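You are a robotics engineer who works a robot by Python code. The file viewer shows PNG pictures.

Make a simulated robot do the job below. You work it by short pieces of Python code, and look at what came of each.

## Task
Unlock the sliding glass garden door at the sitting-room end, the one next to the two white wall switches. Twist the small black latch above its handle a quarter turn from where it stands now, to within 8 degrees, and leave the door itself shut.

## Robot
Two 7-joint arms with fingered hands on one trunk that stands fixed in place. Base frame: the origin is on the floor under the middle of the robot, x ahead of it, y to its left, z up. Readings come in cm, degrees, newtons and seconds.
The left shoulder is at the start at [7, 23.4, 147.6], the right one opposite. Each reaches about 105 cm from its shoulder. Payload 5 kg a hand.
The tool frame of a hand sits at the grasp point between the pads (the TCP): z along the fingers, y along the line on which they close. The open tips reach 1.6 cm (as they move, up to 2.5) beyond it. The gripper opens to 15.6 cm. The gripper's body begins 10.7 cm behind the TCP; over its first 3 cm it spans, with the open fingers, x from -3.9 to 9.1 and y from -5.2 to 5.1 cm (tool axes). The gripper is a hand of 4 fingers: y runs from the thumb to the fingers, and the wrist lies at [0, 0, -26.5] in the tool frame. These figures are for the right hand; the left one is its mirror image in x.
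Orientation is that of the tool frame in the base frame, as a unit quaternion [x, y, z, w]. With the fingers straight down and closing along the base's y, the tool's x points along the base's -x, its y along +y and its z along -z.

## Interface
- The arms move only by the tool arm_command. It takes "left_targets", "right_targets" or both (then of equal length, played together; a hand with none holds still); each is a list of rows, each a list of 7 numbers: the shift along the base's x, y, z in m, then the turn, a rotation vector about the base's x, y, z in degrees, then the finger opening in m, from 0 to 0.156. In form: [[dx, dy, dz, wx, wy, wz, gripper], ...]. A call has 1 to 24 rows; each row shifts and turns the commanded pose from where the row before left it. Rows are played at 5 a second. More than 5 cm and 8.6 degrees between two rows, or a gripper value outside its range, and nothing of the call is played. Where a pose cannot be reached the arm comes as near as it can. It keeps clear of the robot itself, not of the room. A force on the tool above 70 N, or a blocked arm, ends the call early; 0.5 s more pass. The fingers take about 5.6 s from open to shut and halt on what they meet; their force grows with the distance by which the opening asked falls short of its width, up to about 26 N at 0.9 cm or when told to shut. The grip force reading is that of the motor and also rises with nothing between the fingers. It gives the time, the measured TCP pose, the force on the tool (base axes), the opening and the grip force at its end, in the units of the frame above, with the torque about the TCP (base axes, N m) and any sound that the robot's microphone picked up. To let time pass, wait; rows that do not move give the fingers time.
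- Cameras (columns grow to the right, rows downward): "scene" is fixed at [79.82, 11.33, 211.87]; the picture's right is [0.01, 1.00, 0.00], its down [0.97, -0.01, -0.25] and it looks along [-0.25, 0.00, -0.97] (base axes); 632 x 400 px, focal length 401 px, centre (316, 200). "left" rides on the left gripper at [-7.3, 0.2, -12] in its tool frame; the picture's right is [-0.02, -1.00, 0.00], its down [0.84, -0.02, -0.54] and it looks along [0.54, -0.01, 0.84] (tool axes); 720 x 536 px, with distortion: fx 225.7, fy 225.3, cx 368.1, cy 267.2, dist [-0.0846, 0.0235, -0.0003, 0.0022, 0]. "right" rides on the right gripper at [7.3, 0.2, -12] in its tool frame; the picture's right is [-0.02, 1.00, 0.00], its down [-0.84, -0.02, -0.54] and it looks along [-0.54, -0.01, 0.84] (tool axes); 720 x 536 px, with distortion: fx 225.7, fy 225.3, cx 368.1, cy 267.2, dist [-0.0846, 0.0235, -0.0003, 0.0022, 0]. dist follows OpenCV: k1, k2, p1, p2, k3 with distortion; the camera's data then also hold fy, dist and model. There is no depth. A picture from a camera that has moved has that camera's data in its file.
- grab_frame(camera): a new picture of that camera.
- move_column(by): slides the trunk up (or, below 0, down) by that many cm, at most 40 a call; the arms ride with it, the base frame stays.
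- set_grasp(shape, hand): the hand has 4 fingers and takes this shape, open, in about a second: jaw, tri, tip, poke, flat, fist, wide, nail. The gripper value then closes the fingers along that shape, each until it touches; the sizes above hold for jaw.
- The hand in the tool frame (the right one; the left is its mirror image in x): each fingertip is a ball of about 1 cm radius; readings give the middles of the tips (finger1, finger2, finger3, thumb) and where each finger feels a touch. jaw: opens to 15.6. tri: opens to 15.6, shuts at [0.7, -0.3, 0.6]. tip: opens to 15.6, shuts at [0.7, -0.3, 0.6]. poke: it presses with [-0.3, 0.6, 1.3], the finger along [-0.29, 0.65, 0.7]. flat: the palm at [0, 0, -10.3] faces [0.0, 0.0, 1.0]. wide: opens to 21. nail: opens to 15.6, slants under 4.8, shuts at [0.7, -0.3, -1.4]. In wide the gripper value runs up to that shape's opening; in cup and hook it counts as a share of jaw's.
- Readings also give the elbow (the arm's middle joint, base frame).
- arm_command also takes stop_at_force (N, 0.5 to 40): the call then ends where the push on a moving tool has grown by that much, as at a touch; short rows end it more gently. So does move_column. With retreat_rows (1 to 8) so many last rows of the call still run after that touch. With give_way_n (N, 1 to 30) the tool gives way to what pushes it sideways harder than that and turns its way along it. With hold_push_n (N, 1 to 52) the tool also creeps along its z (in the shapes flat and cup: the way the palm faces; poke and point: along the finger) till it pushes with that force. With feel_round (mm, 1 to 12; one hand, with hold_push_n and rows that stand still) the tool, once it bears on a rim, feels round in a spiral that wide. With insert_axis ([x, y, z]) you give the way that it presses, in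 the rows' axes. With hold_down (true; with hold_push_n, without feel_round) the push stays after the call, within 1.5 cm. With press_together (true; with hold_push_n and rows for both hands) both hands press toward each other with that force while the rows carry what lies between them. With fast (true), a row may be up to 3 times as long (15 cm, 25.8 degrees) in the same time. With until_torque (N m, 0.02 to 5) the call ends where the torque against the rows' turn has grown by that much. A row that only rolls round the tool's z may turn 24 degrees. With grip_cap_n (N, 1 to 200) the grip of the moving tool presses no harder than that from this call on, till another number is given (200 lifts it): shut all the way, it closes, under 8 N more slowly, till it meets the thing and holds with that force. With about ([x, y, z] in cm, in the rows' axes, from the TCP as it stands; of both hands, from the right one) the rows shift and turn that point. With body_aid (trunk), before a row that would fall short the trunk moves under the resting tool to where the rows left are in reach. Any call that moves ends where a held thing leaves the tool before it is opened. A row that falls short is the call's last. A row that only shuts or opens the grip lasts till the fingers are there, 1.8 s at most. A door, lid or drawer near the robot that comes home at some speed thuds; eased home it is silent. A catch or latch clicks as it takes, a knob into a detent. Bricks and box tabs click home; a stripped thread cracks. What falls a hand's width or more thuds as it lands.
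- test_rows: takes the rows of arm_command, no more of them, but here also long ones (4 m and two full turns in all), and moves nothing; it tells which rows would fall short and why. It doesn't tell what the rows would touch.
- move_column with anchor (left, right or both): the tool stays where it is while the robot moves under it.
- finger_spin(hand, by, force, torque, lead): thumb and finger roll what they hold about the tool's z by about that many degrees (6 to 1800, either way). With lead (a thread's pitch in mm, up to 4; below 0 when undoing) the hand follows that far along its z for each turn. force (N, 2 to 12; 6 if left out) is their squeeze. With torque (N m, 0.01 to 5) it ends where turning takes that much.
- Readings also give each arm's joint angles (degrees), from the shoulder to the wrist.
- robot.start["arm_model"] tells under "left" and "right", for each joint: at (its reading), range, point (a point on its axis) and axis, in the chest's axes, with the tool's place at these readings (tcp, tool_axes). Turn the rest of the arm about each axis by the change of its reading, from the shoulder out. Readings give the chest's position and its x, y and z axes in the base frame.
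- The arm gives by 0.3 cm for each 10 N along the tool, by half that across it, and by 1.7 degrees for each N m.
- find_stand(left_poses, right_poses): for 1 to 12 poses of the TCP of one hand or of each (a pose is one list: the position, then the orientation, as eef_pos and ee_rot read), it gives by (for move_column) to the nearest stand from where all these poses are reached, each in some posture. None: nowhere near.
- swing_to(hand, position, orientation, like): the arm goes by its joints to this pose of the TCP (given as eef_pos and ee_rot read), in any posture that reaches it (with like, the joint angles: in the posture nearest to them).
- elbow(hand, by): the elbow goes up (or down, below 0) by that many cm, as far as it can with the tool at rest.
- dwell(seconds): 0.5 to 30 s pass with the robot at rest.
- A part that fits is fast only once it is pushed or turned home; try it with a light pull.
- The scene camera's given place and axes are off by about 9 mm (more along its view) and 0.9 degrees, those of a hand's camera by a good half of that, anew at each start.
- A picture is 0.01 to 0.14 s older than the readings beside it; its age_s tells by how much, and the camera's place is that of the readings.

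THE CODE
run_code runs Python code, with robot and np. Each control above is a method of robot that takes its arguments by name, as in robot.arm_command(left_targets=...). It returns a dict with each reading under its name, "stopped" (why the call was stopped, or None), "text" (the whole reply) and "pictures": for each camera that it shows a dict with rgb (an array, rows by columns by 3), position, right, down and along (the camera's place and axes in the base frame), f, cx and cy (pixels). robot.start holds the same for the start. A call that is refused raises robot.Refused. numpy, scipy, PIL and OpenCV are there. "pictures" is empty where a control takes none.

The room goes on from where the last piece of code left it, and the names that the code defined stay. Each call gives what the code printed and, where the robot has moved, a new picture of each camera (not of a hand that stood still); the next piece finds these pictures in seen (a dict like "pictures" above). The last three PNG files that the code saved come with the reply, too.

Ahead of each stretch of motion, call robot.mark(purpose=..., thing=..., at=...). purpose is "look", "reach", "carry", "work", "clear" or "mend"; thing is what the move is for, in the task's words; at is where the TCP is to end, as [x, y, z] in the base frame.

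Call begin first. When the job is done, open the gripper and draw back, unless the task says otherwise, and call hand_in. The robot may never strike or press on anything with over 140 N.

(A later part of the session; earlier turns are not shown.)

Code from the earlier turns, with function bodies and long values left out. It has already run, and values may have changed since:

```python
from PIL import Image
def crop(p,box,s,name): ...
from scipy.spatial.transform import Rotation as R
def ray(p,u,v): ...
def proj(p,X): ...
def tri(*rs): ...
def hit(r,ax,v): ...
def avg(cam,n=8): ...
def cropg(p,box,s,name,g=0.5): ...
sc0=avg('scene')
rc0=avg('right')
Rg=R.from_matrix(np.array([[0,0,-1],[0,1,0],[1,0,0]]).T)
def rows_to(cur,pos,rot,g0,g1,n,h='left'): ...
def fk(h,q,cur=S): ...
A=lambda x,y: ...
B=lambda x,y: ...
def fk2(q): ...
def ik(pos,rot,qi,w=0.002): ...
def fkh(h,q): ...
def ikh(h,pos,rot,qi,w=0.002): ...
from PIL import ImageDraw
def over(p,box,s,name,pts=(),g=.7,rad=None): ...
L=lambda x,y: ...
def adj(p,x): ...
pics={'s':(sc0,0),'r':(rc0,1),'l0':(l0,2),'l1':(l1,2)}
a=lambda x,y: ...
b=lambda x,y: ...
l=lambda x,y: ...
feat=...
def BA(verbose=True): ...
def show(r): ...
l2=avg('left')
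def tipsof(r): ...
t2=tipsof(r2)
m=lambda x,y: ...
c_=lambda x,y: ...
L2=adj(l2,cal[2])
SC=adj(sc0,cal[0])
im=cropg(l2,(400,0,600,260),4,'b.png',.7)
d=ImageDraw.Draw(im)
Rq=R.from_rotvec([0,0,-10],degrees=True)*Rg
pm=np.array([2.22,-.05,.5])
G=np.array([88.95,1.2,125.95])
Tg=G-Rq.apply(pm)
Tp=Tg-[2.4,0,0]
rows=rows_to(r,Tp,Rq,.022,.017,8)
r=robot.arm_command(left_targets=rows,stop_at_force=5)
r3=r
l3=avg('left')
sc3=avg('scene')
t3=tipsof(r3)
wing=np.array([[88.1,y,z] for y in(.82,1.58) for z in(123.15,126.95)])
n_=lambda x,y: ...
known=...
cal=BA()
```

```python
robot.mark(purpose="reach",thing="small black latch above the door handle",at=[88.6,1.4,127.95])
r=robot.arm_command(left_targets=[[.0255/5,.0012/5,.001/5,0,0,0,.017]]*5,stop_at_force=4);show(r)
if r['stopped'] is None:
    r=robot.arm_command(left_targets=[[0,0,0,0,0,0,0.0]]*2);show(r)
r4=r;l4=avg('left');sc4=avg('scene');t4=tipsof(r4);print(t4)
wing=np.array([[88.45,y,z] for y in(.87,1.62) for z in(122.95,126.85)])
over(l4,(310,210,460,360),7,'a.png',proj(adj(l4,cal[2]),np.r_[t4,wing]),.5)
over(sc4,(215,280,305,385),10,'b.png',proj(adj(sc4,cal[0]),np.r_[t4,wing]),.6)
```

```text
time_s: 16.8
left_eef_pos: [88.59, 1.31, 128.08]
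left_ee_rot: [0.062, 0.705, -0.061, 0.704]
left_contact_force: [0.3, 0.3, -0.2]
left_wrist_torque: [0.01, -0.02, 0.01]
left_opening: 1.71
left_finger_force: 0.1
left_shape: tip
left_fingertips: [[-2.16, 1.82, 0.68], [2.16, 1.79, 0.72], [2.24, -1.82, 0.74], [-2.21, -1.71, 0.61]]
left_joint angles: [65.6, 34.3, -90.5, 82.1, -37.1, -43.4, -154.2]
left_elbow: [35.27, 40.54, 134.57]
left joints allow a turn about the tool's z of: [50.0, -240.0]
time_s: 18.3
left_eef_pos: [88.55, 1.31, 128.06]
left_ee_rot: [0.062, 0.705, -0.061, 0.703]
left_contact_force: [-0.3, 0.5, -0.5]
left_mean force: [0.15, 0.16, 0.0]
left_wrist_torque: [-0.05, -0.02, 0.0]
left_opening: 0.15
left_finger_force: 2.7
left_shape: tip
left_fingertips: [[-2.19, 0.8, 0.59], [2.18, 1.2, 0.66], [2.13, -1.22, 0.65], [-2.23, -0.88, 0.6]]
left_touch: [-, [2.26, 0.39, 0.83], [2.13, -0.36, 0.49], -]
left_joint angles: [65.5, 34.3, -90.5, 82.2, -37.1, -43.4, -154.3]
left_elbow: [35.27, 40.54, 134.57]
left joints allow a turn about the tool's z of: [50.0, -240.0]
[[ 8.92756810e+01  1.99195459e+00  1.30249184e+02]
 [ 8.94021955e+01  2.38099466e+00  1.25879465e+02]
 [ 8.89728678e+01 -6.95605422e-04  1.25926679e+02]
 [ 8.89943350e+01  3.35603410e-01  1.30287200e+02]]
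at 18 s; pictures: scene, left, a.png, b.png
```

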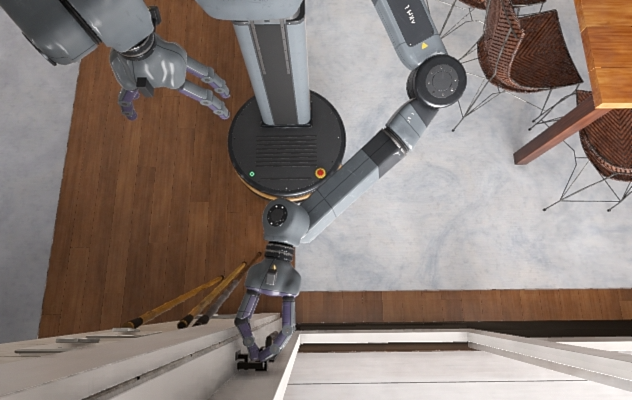

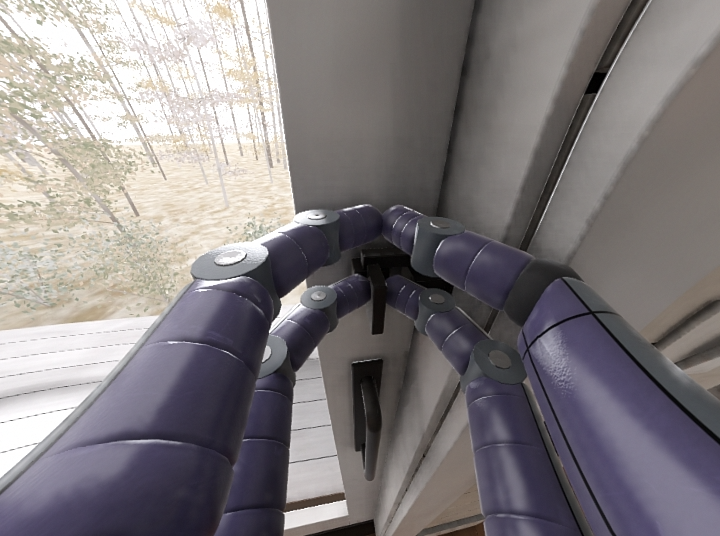

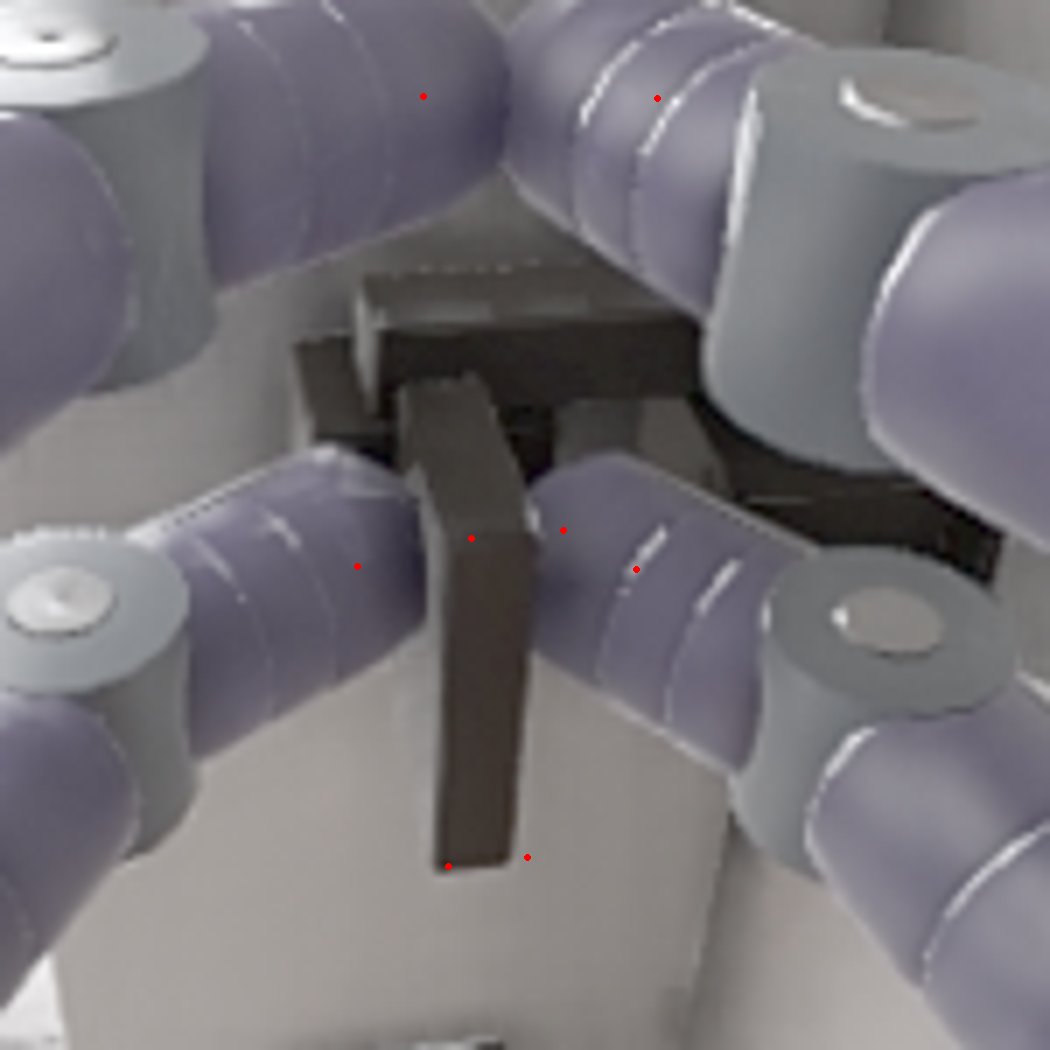

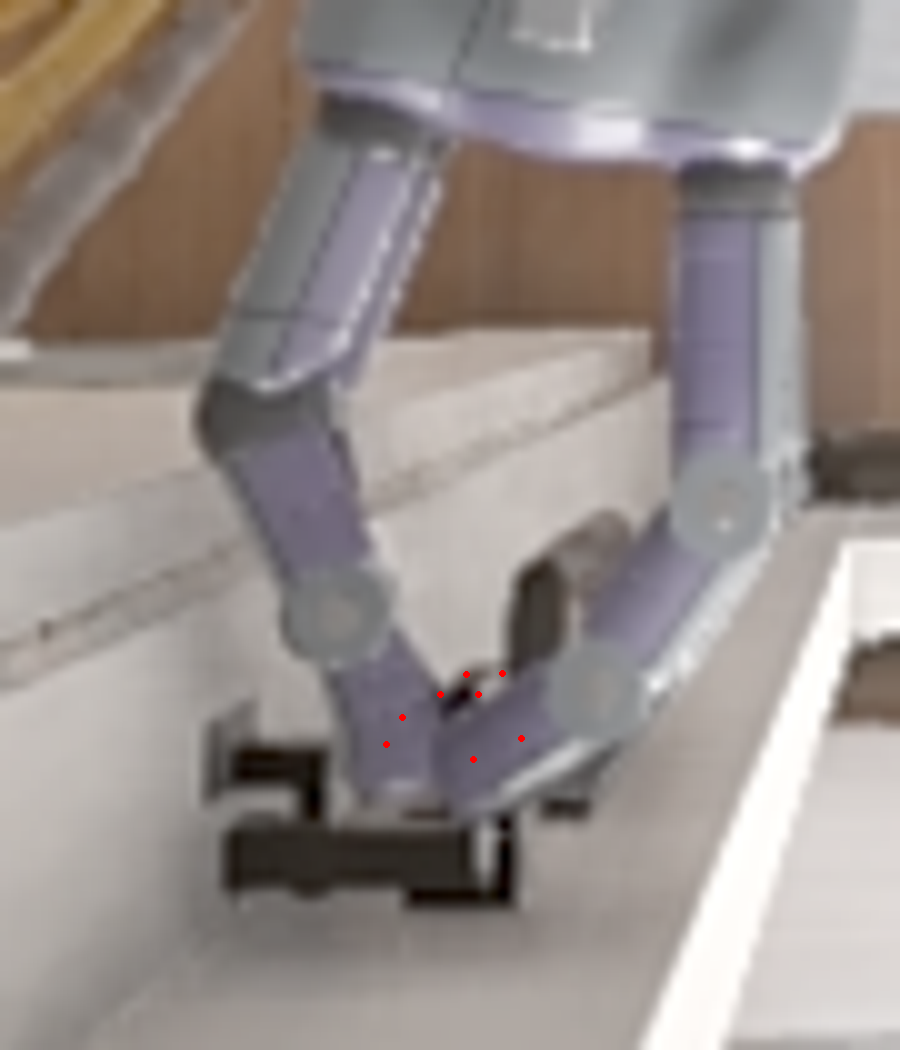

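```python
AX=np.array([89.2,1.24,124.93])
Te=AX+R.from_rotvec([-90,0,0],degrees=True).apply(np.array(r['left_eef_pos'])-AX);print(Te)
robot.mark(purpose="work",thing="small black latch above the door handle",at=[float(x) for x in Te])
r=robot.arm_command(left_targets=[[0,0,0,-5,0,0,0.0]]*8,about=[float(x) for x in AX-r['left_eef_pos']],until_torque=0.8,stop_at_force=18);show(r)
def wingpts(ang):
    w=np.array([[x,1.28+dy,124.9+dz] for x in(88.45,) for dy in(-.38,.38) for dz in(-1.97,1.97)]+[[91.1,1.8,127.25],[91.1,-3.35,127.25]])
    c=np.array([0,1.28,124.9]);return c+R.from_rotvec([-ang,0,0],degrees=True).apply(w-c)
r5=r;l5=avg('left');sc5=avg('scene');t5=tipsof(r5)
over(l5,(310,210,460,360),7,'a.png',proj(adj(l5,cal[2]),wingpts(40)),.5)
over(sc5,(215,280,305,385),10,'b.png',proj(adj(sc5,cal[0]),wingpts(40)),.6)
```

```text
[ 88.55   4.37 124.86]
time_s: 20.3
left_eef_pos: [88.62, 3.24, 127.38]
left_ee_rot: [-0.183, 0.644, -0.298, 0.68]
left_contact_force: [-0.3, -3.9, -2.2]
left_wrist_torque: [-0.01, -0.03, 0.0]
left_opening: 0.21
left_finger_force: 3.3
left_shape: tip
left_fingertips: [[-2.19, 0.8, 0.59], [2.19, 1.07, 0.57], [2.19, -1.44, 0.73], [-2.2, -0.95, 0.5]]
left_touch: [-, [2.53, 0.37, 0.77], [1.96, -0.7, 0.61], -]
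left_joint angles: [56.4, 32.9, -80.9, 77.8, -52.1, -43.5, -110.0]
left_elbow: [33.46, 39.66, 130.87]
left joints allow a turn about the tool's z of: [90.0, -310.0]
at 20 s; pictures: scene, left, a.png, b.png
```

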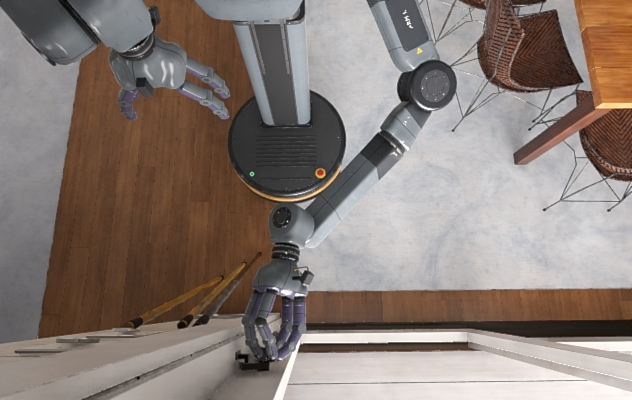

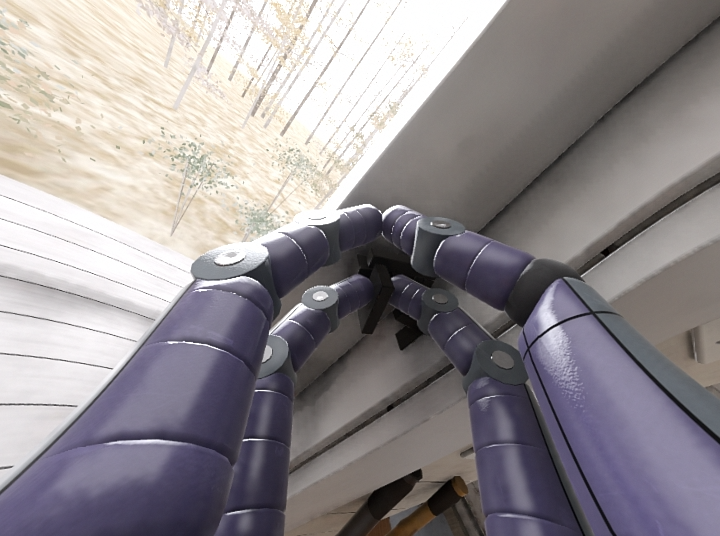

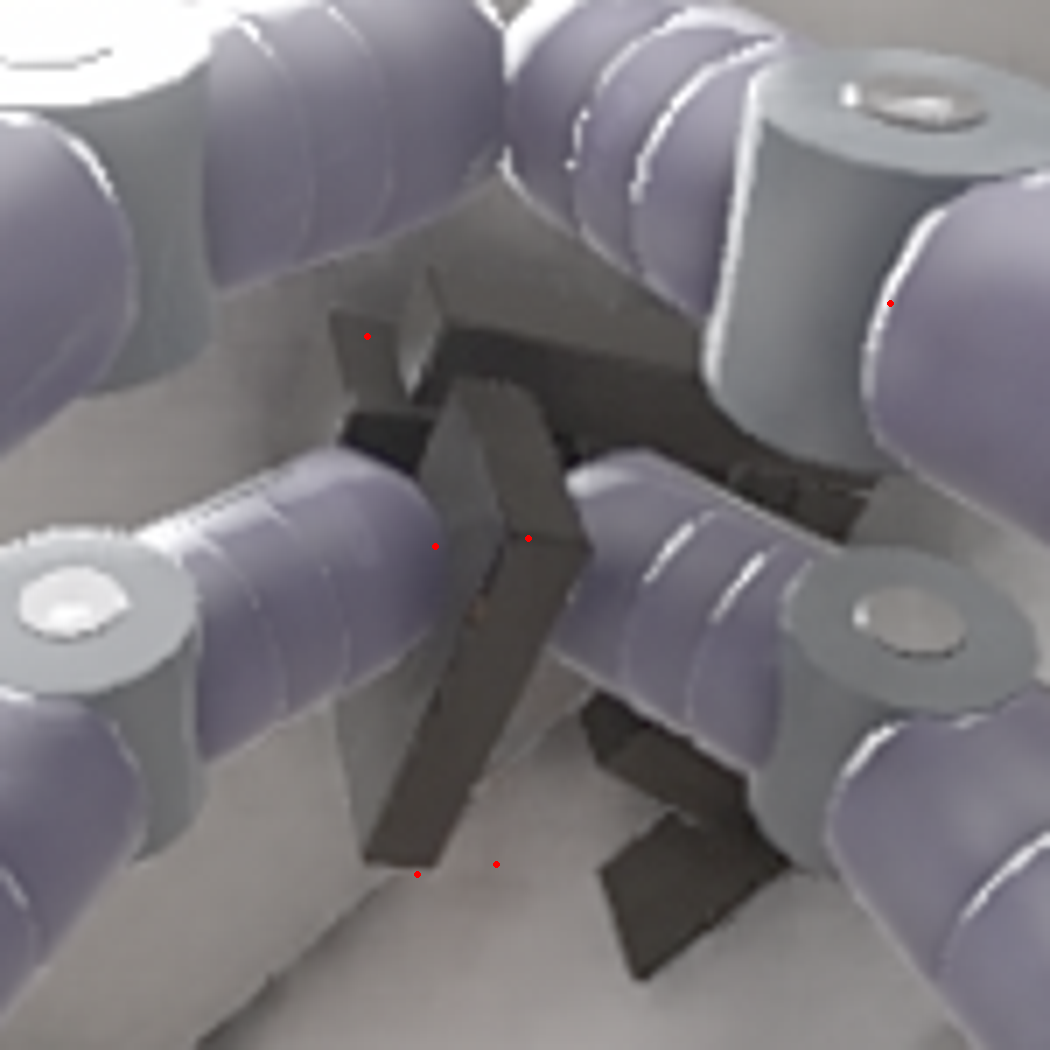

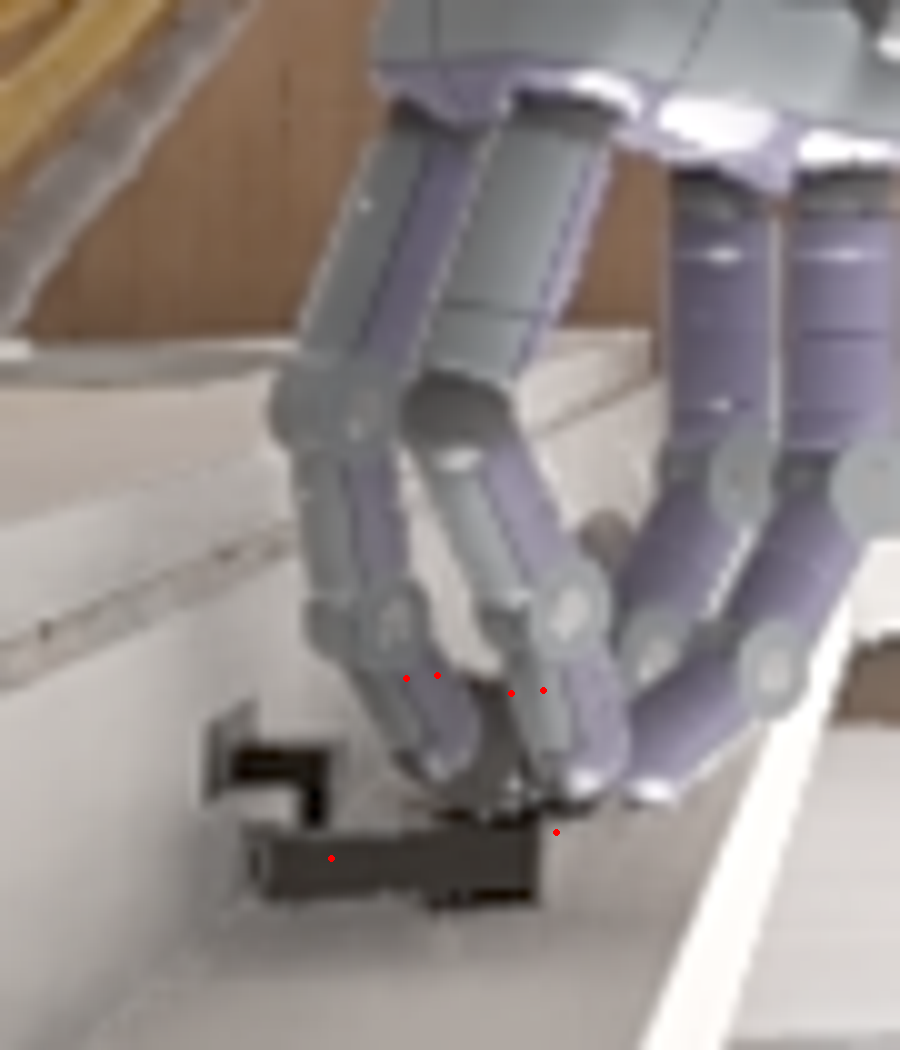

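```python
def wang(p,top,bot,box=(310,210),s=7):
    c=adj(p,cal[2]);f=lambda xy:hit(ray(c,box[0]+xy[0]/s-.5,box[1]+xy[1]/s-.5),0,88.45)
    T=np.mean([f(x) for x in top],0);Bm=np.mean([f(x) for x in bot],0);d=T-Bm
    return round(np.degrees(np.arctan2(d[1],d[2])),1),((T+Bm)/2).round(2),round(np.linalg.norm(d),2)
print(wang(l2,[(468,268),(565,270)],[(449,718),(531,719)],(330,160),10))
print(wang(l4,[(447,540),(538,535)],[(434,873),(510,864)]))
print(wang(l5,[(508,533),(594,547)],[(362,860),(435,868)]))
print((R.from_quat(r5['left_ee_rot'])*R.from_quat(r4['left_ee_rot']).inv()).as_rotvec(degrees=True),t5)
```

```text
(np.float64(0.2), array([ 88.45,   1.17, 124.84]), np.float64(3.94))
(np.float64(0.8), array([ 88.45,   1.42, 124.86]), np.float64(3.95))
(np.float64(23.0), array([ 88.45,   1.32, 124.96]), np.float64(3.9))
[-39.98760981   0.34776924   0.10874373] [[ 89.35393128   5.16911392 128.61453001]
 [ 89.34650302   2.56662447 125.08116143]
 [ 89.0782994    0.6492827  126.68664184]
 [ 88.96838793   3.86594937 129.72079329]]
at 20 s; pictures: none, as the robot has not moved
```

```python
AX=np.array([89.2,1.3,124.88])
r=robot.arm_command(left_targets=[[0,0,0,-5,0,0,0.0]]*12,about=[float(x) for x in AX-r['left_eef_pos']],until_torque=0.6,stop_at_force=12);show(r)
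r6=r;l6=avg('left');sc6=avg('scene');t6=tipsof(r6)
over(l6,(310,210,460,360),7,'a.png',proj(adj(l6,cal[2]),wingpts(90)),.5)
over(sc6,(215,280,305,385),10,'b.png',proj(adj(sc6,cal[0]),wingpts(90)),.6)
```

```text
time_s: 23.3
left_eef_pos: [88.48, 4.44, 124.6]
left_ee_rot: [0.497, -0.408, 0.58, -0.5]
left_contact_force: [-0.4, -3.5, 1.1]
left_wrist_torque: [0.04, 0.01, 0.01]
left_opening: 0.21
left_finger_force: 3.1
left_shape: tip
left_fingertips: [[-2.19, 0.8, 0.59], [2.21, 1.13, 0.64], [2.19, -1.44, 0.73], [-2.2, -0.95, 0.5]]
left_touch: [-, [2.44, 0.46, 0.76], [2.06, -0.68, 0.58], -]
left_joint angles: [46.8, 24.6, -70.5, 70.1, -62.0, -50.4, -51.7]
left_elbow: [31.92, 34.92, 125.72]
left joints allow a turn about the tool's z of: [130.0, -230.0]
at 23 s; pictures: scene, left, a.png, b.png
```

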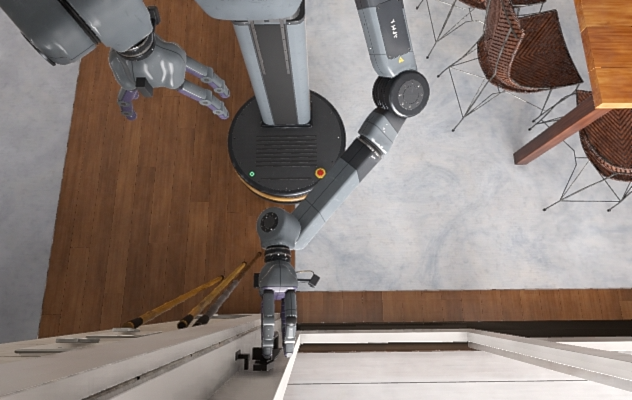

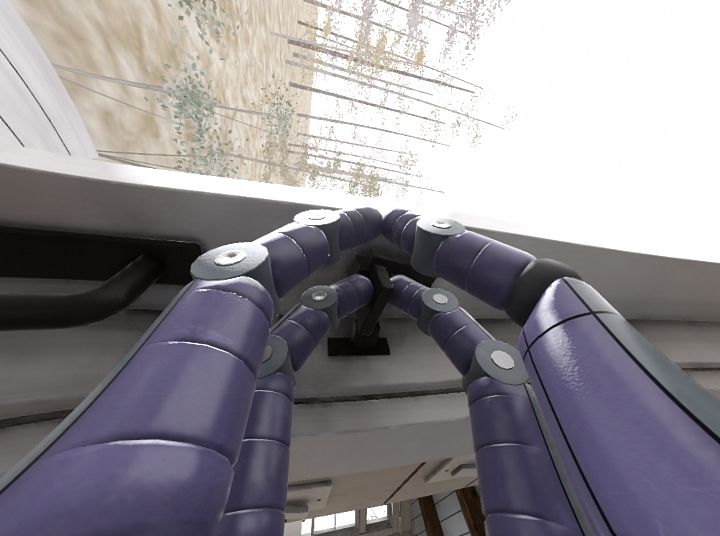

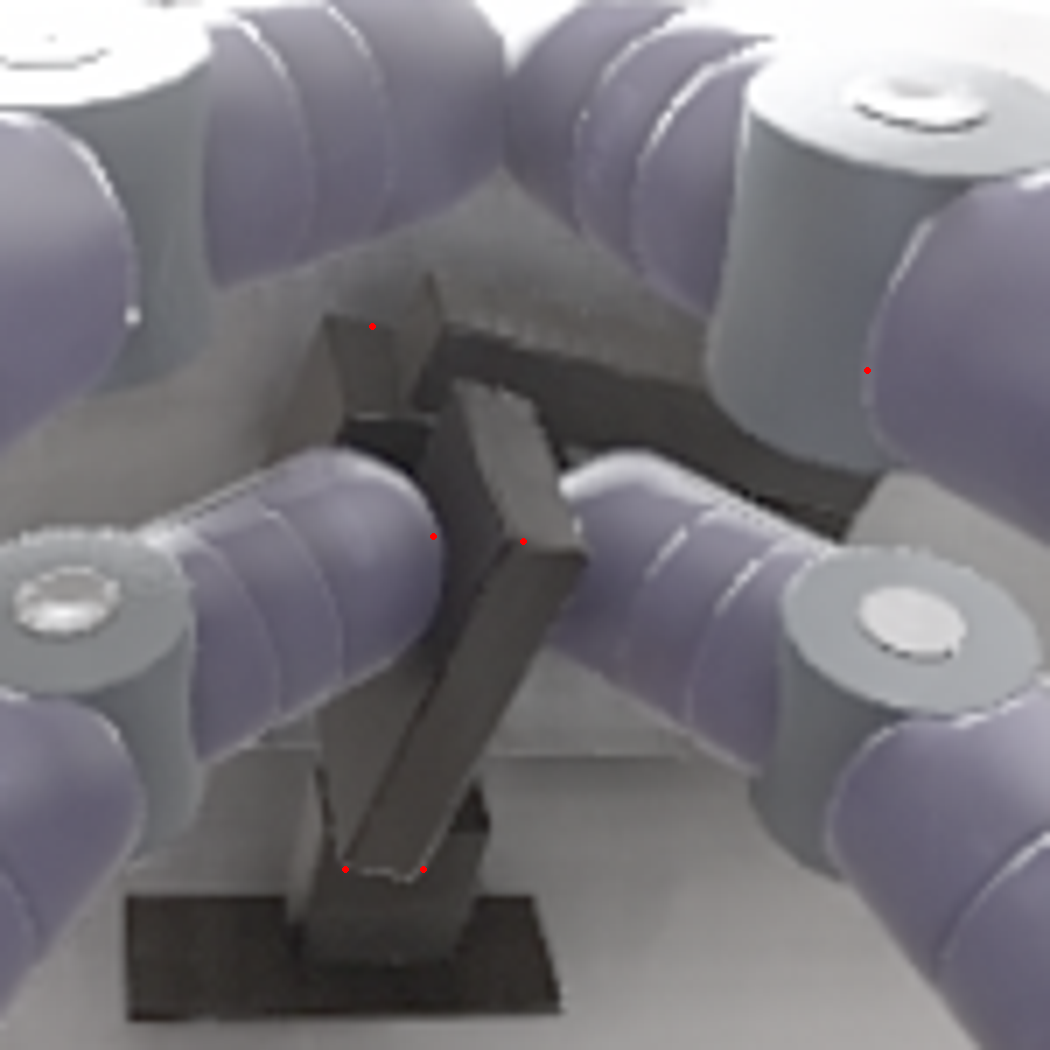

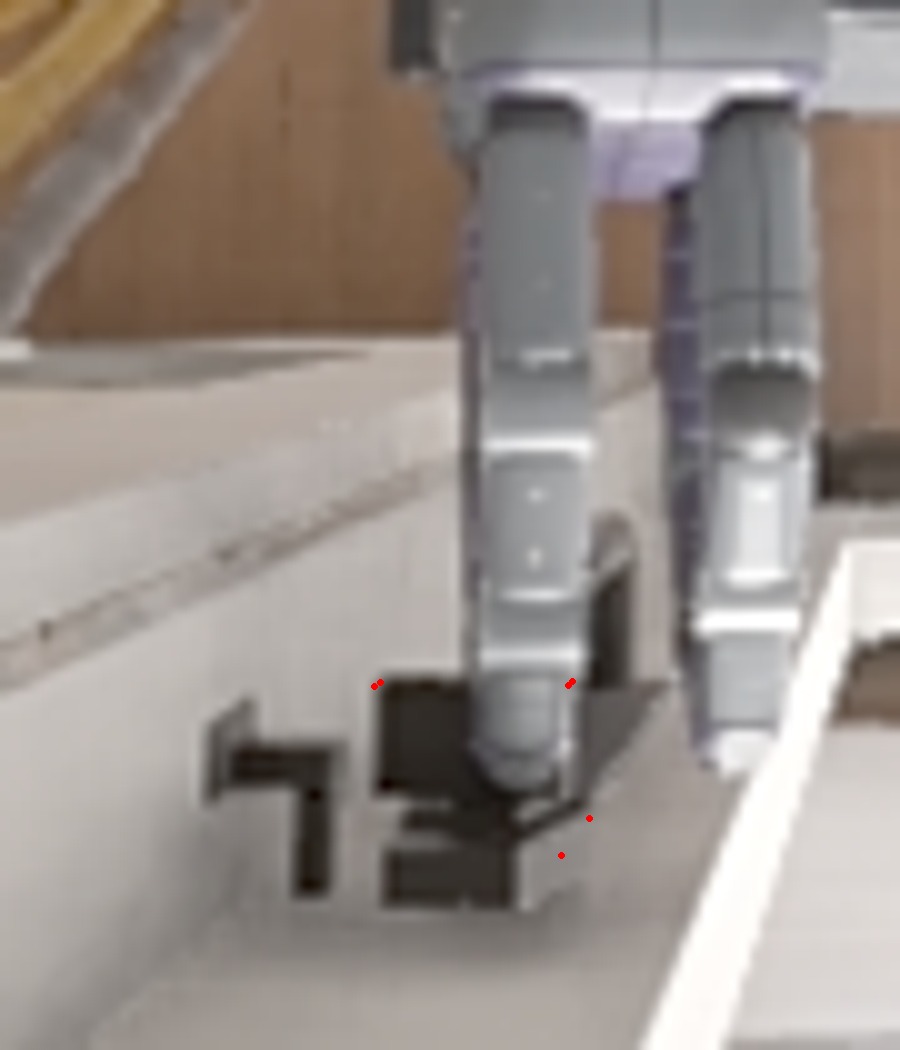

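```python
ang=wang(l6,[(506,536),(588,556)],[(342,866),(412,880)]);print(ang)
rest=90.3-ang[0];assert 0<rest<14
r=robot.arm_command(left_targets=[[0,0,0,-float(rest)/4,0,0,0.0]]*4,about=[float(x) for x in AX-r['left_eef_pos']],until_torque=0.4,stop_at_force=8);show(r)
r7=r;l7=avg('left');sc7=avg('scene');t7=tipsof(r7);print(t7)
over(l7,(310,210,460,360),7,'a.png',proj(adj(l7,cal[2]),wingpts(90)),.5)
over(sc7,(215,280,305,385),10,'b.png',proj(adj(sc7,cal[0]),wingpts(90)),.6)
```

```text
(np.float64(80.6), array([ 88.45,   1.23, 125.17]), np.float64(4.0))
time_s: 24.5
left_eef_pos: [88.5, 4.42, 124.08]
left_ee_rot: [0.539, -0.36, 0.612, -0.453]
left_contact_force: [0.8, -3.0, 0.1]
left_wrist_torque: [0.05, 0.02, 0.03]
left_opening: 0.21
left_finger_force: 3.0
left_shape: tip
left_fingertips: [[-2.19, 0.8, 0.59], [2.29, 1.2, 0.7], [2.23, -1.31, 0.77], [-2.2, -0.95, 0.5]]
left_touch: [-, [2.47, 0.52, 0.81], [1.87, -0.76, 0.67], -]
left_joint angles: [45.5, 23.1, -68.7, 69.5, -61.9, -50.8, -43.9]
left_elbow: [31.84, 34.54, 124.91]
left joints allow a turn about the tool's z of: [160.0, -220.0]
[[ 89.2333113    6.24835391 122.7002984 ]
 [ 89.37063924   1.89831679 123.8408325 ]
 [ 89.02246901   2.78726306 126.16400965]
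 [ 88.85343093   6.83150845 124.30850289]]
at 24 s; pictures: scene, left, a.png, b.png
```

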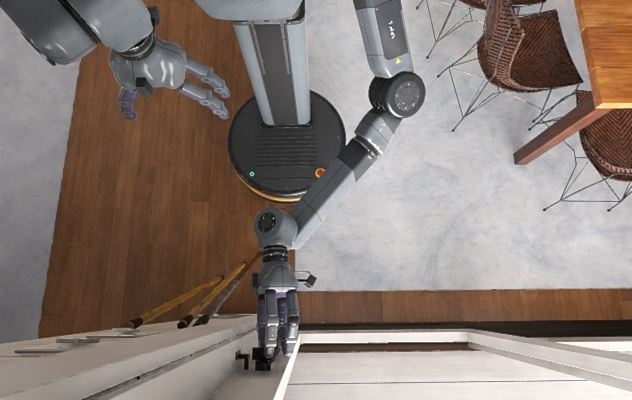

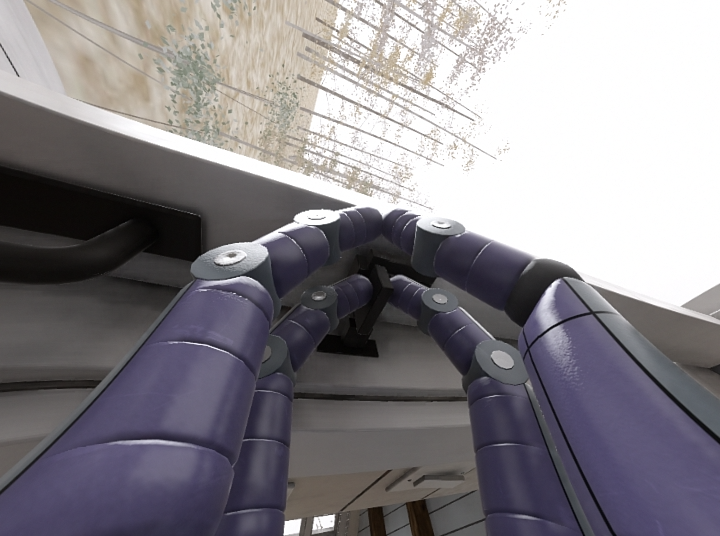

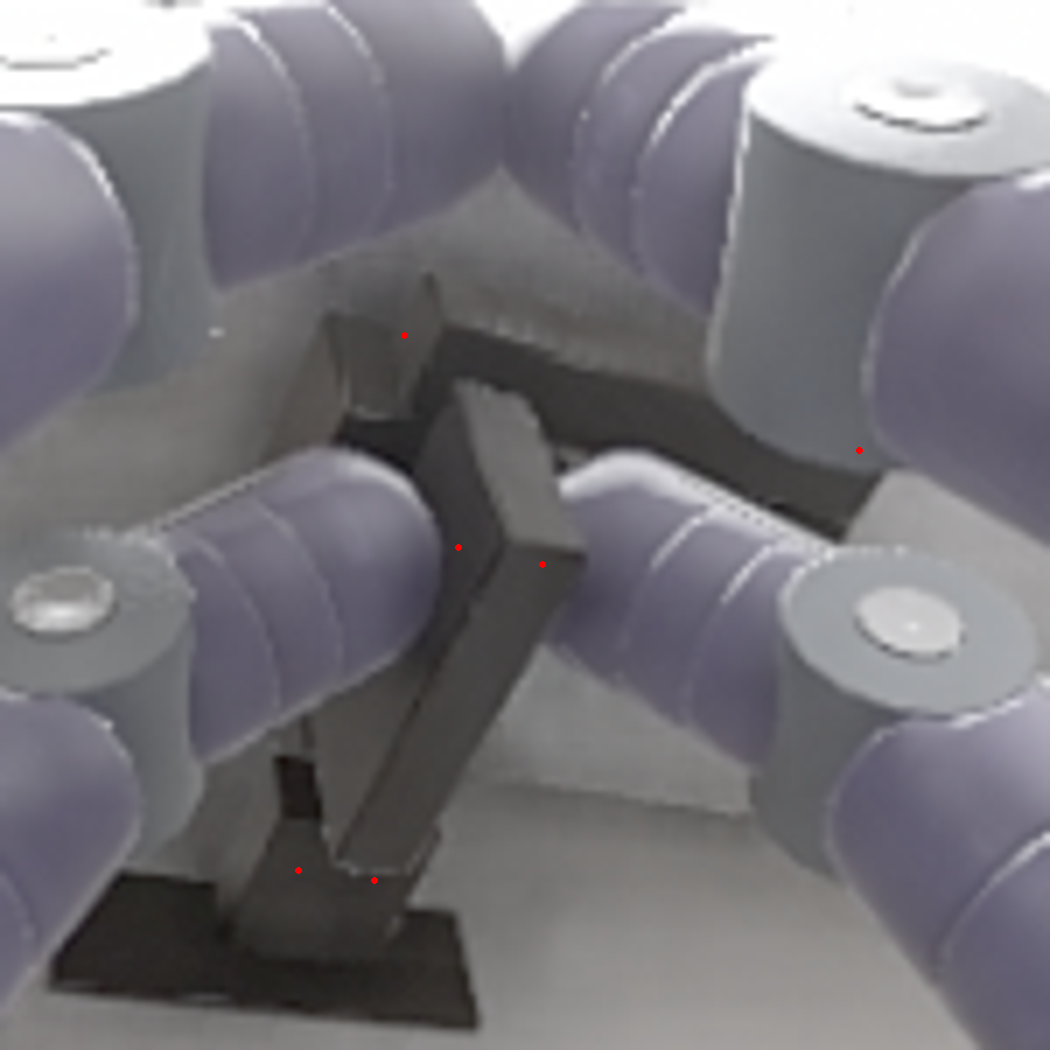

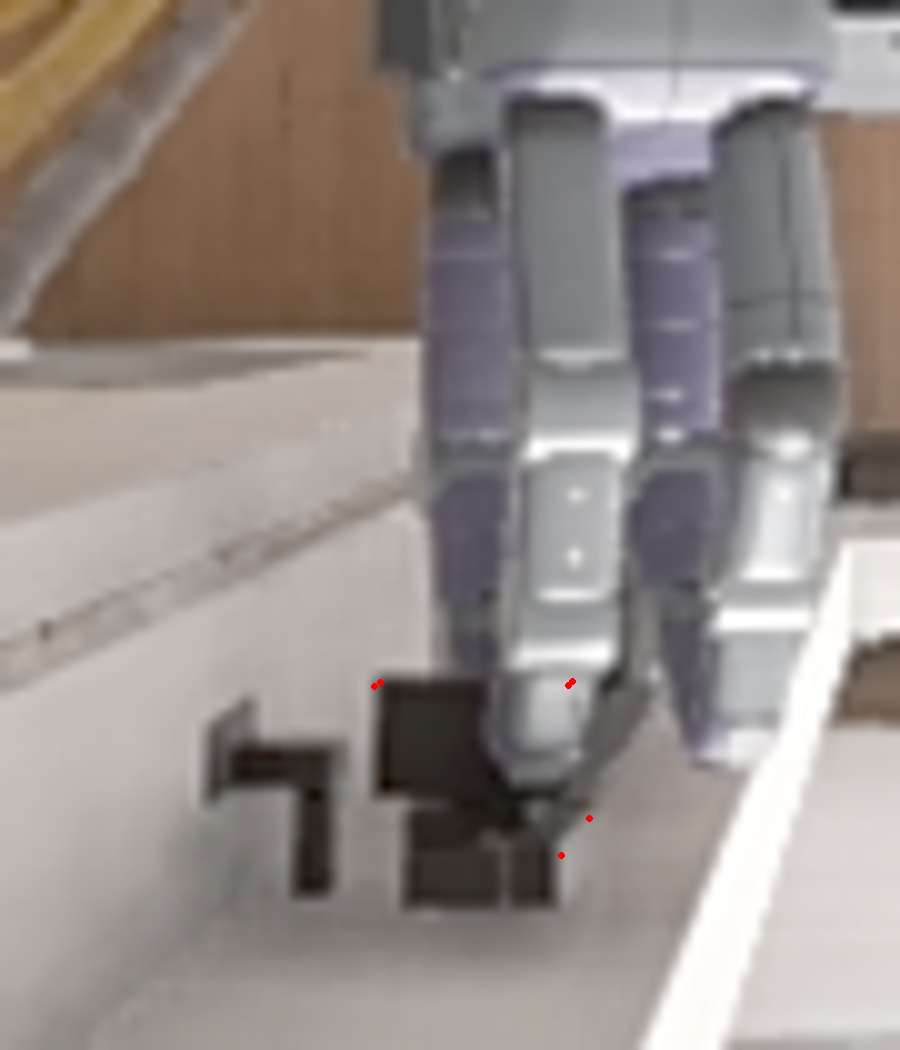

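```python
ang=wang(l7,[(504,537),(587,556)],[(335,864),(405,877)]);print(ang)
assert abs(ang[0]-90)<3
robot.mark(purpose="clear",thing="small black latch above the door handle",at=[73.5,4.4,124.1])
r=robot.arm_command(left_targets=[[0,0,0,0,0,0,.026]]);show(r)
assert r['left_opening']>2
n=22
r=robot.arm_command(left_targets=[[-.15/n,0,0,0,0,0,min(.156,.026+.13*(i+1)/n)] for i in range(n)]);show(r)
l8=avg('left');sc8=avg('scene');rc8=avg('right')
uv=proj(adj(l8,cal[2]),wingpts(90));u0,v0=(uv.mean(0)-[40,40]).astype(int);print(u0,v0)
over(l8,(u0,v0,u0+90,v0+90),11,'a.png',uv,.5)
i1=cropg(sc0,(215,310,325,400),6,'b.png',.7);i2=cropg(sc8,(215,310,325,400),6,'b.png',.7)
Image.fromarray(np.hstack([i1,i2])).save('b.png')
```

```text
(np.float64(89.6), array([ 88.45,   1.43, 125.21]), np.float64(4.0))
time_s: 25.5
left_eef_pos: [88.64, 4.59, 123.87]
left_ee_rot: [0.539, -0.36, 0.611, -0.453]
left_contact_force: [-0.3, 0.7, 0.4]
left_mean force: [0.27, -1.42, 0.4]
left_wrist_torque: [-0.01, -0.02, 0.04]
left_opening: 2.51
left_finger_force: 0.0
left_shape: tip
left_fingertips: [[-2.21, 2.15, 0.59], [2.26, 2.22, 0.6], [2.21, -2.29, 0.58], [-2.28, -2.18, 0.67]]
left_joint angles: [45.5, 23.2, -68.8, 69.4, -61.9, -50.8, -43.9]
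left_elbow: [31.37, 34.54, 125.11]
left joints allow a turn about the tool's z of: [160.0, -220.0]
time_s: 30.5
left_eef_pos: [73.64, 4.73, 123.87]
left_ee_rot: [0.539, -0.36, 0.611, -0.453]
left_contact_force: [-0.8, -0.5, -0.5]
left_wrist_torque: [-0.05, 0.02, -0.02]
left_opening: 15.49
left_finger_force: 0.1
left_shape: tip
left_fingertips: [[-2.22, 8.71, 0.55], [2.24, 8.73, 0.59], [2.2, -8.81, 0.59], [-2.25, -8.82, 0.57]]
left_joint angles: [32.6, 35.3, -69.2, 97.6, -62.1, -63.3, -53.3]
left_elbow: [24.41, 41.29, 122.69]
left joints allow a turn about the tool's z of: [150.0, -230.0]
313 175
at 31 s; pictures: scene, left, a.png, b.png
```

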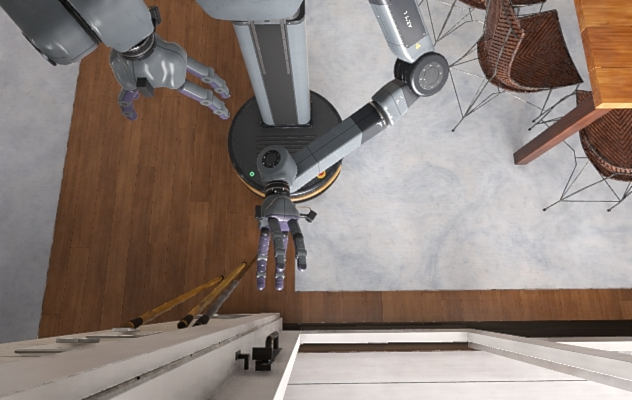

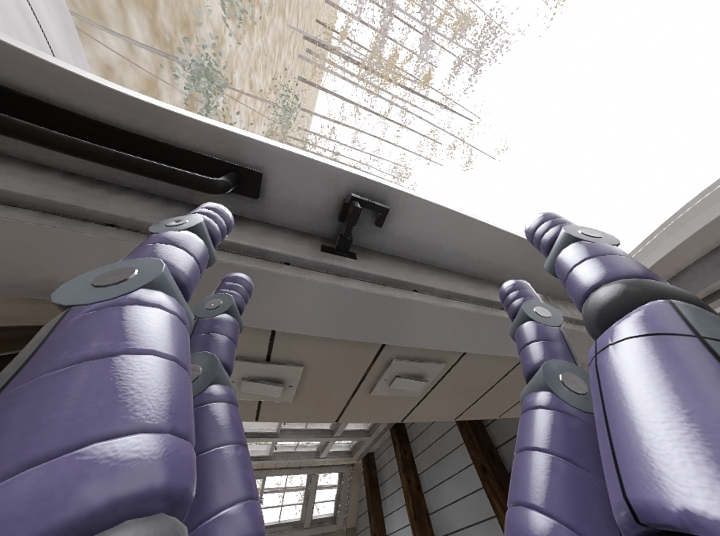

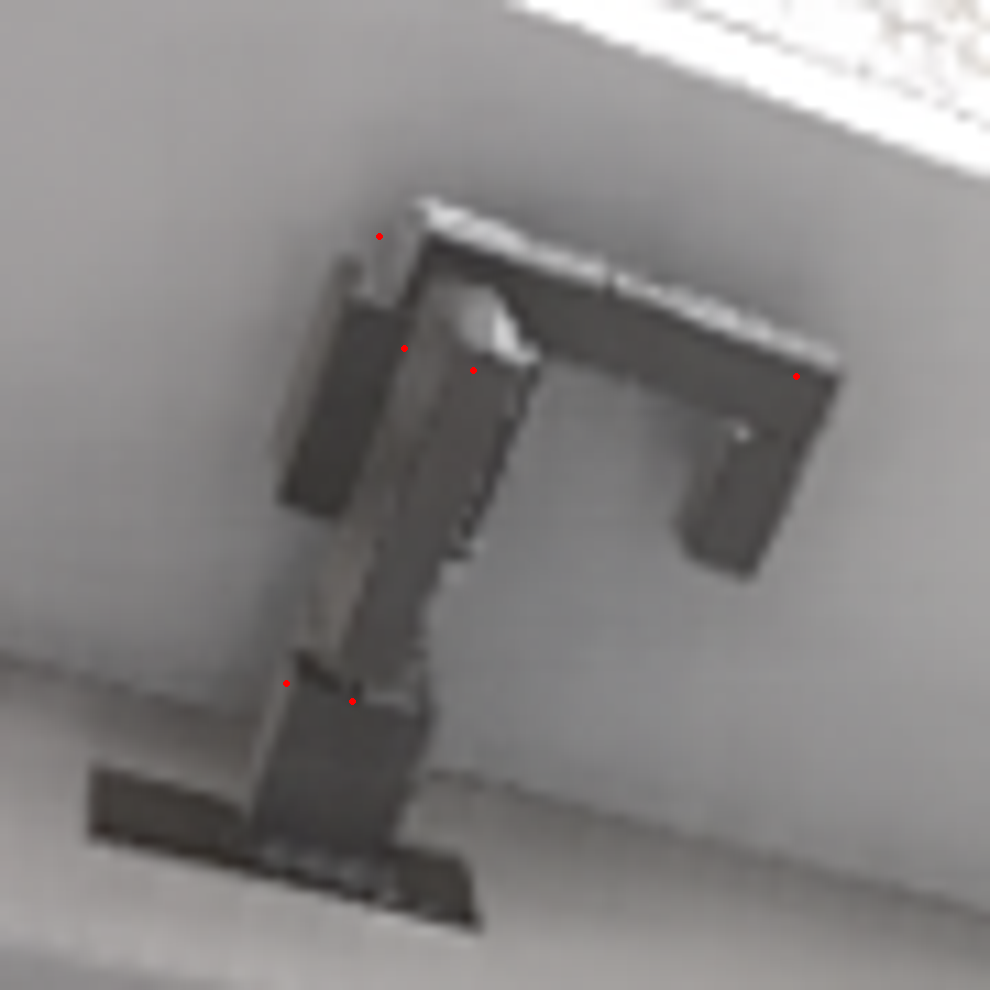

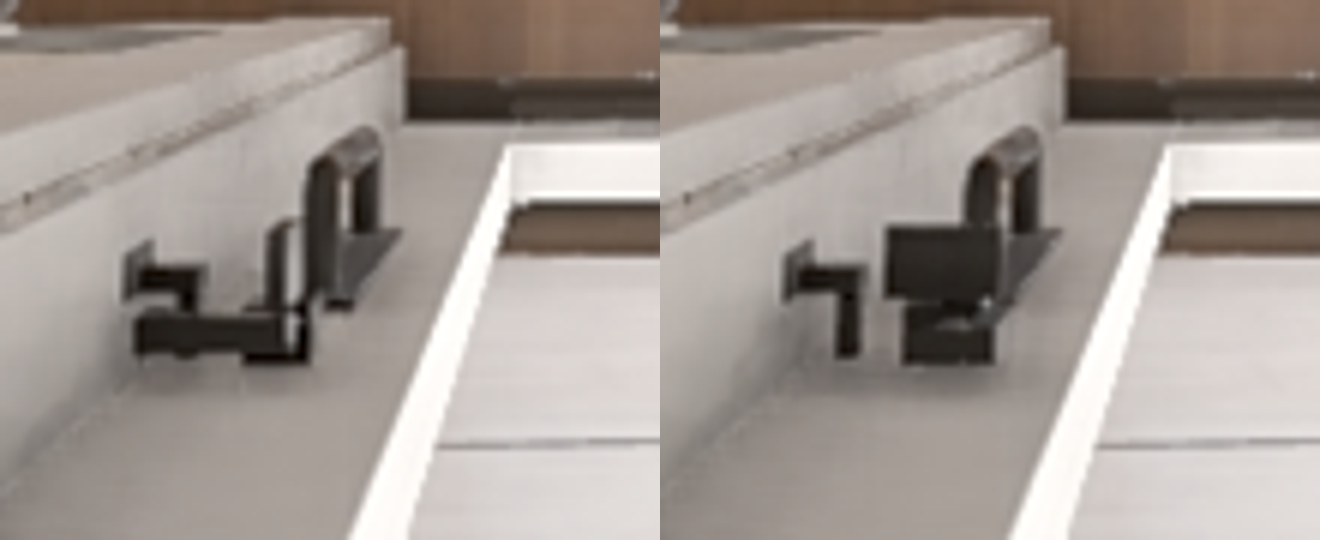

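```python
def hookang(p,a_,b_,box,s):
    c=adj(p,cal[2]);f=lambda xy:hit(ray(c,box[0]+xy[0]/s-.5,box[1]+xy[1]/s-.5),0,91.0)
    d=f(b_)-f(a_);return round(np.degrees(np.arctan2(d[2],-d[1])),1),round(np.linalg.norm(d),2)
print('start',hookang(l2,(441,152),(1015,175),(330,160),10))
print('end',hookang(l8,(425,232),(843,372),(u0,v0),11))
print('door edge',hookang(l8,(510,5),(990,185),(u0,v0),11))
Image.fromarray(np.hstack([rc0['rgb'][150:430,260:480],rc8['rgb'][150:430,260:480]]).astype(np.uint8)).resize((1320,840)).save('a.png')
```

```text
start (np.float64(0.2), np.float64(5.18))
end (np.float64(90.2), np.float64(5.18))
door edge (np.float64(90.1), np.float64(5.85))
at 31 s; pictures: a.png
```

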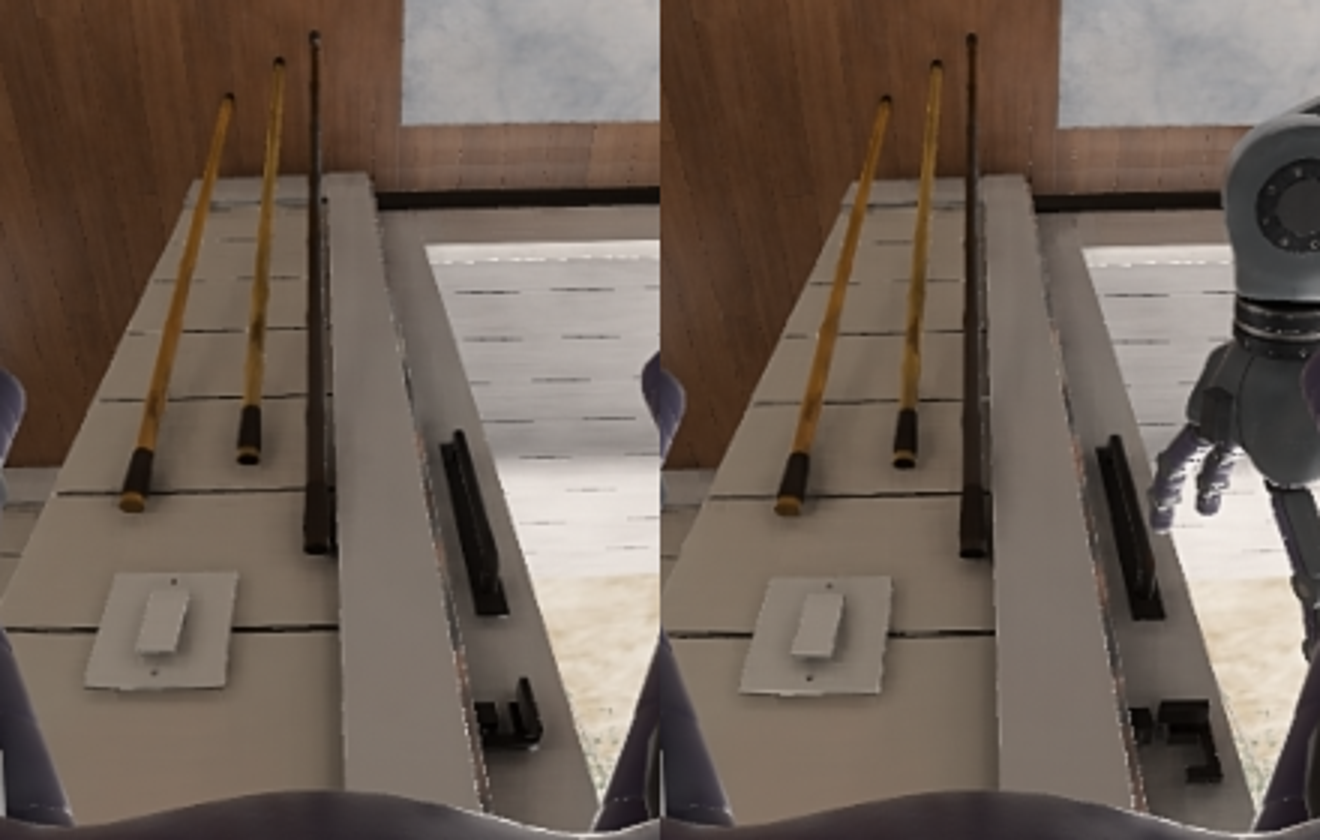

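Request:
hand_in()

```text
Handed in.
```

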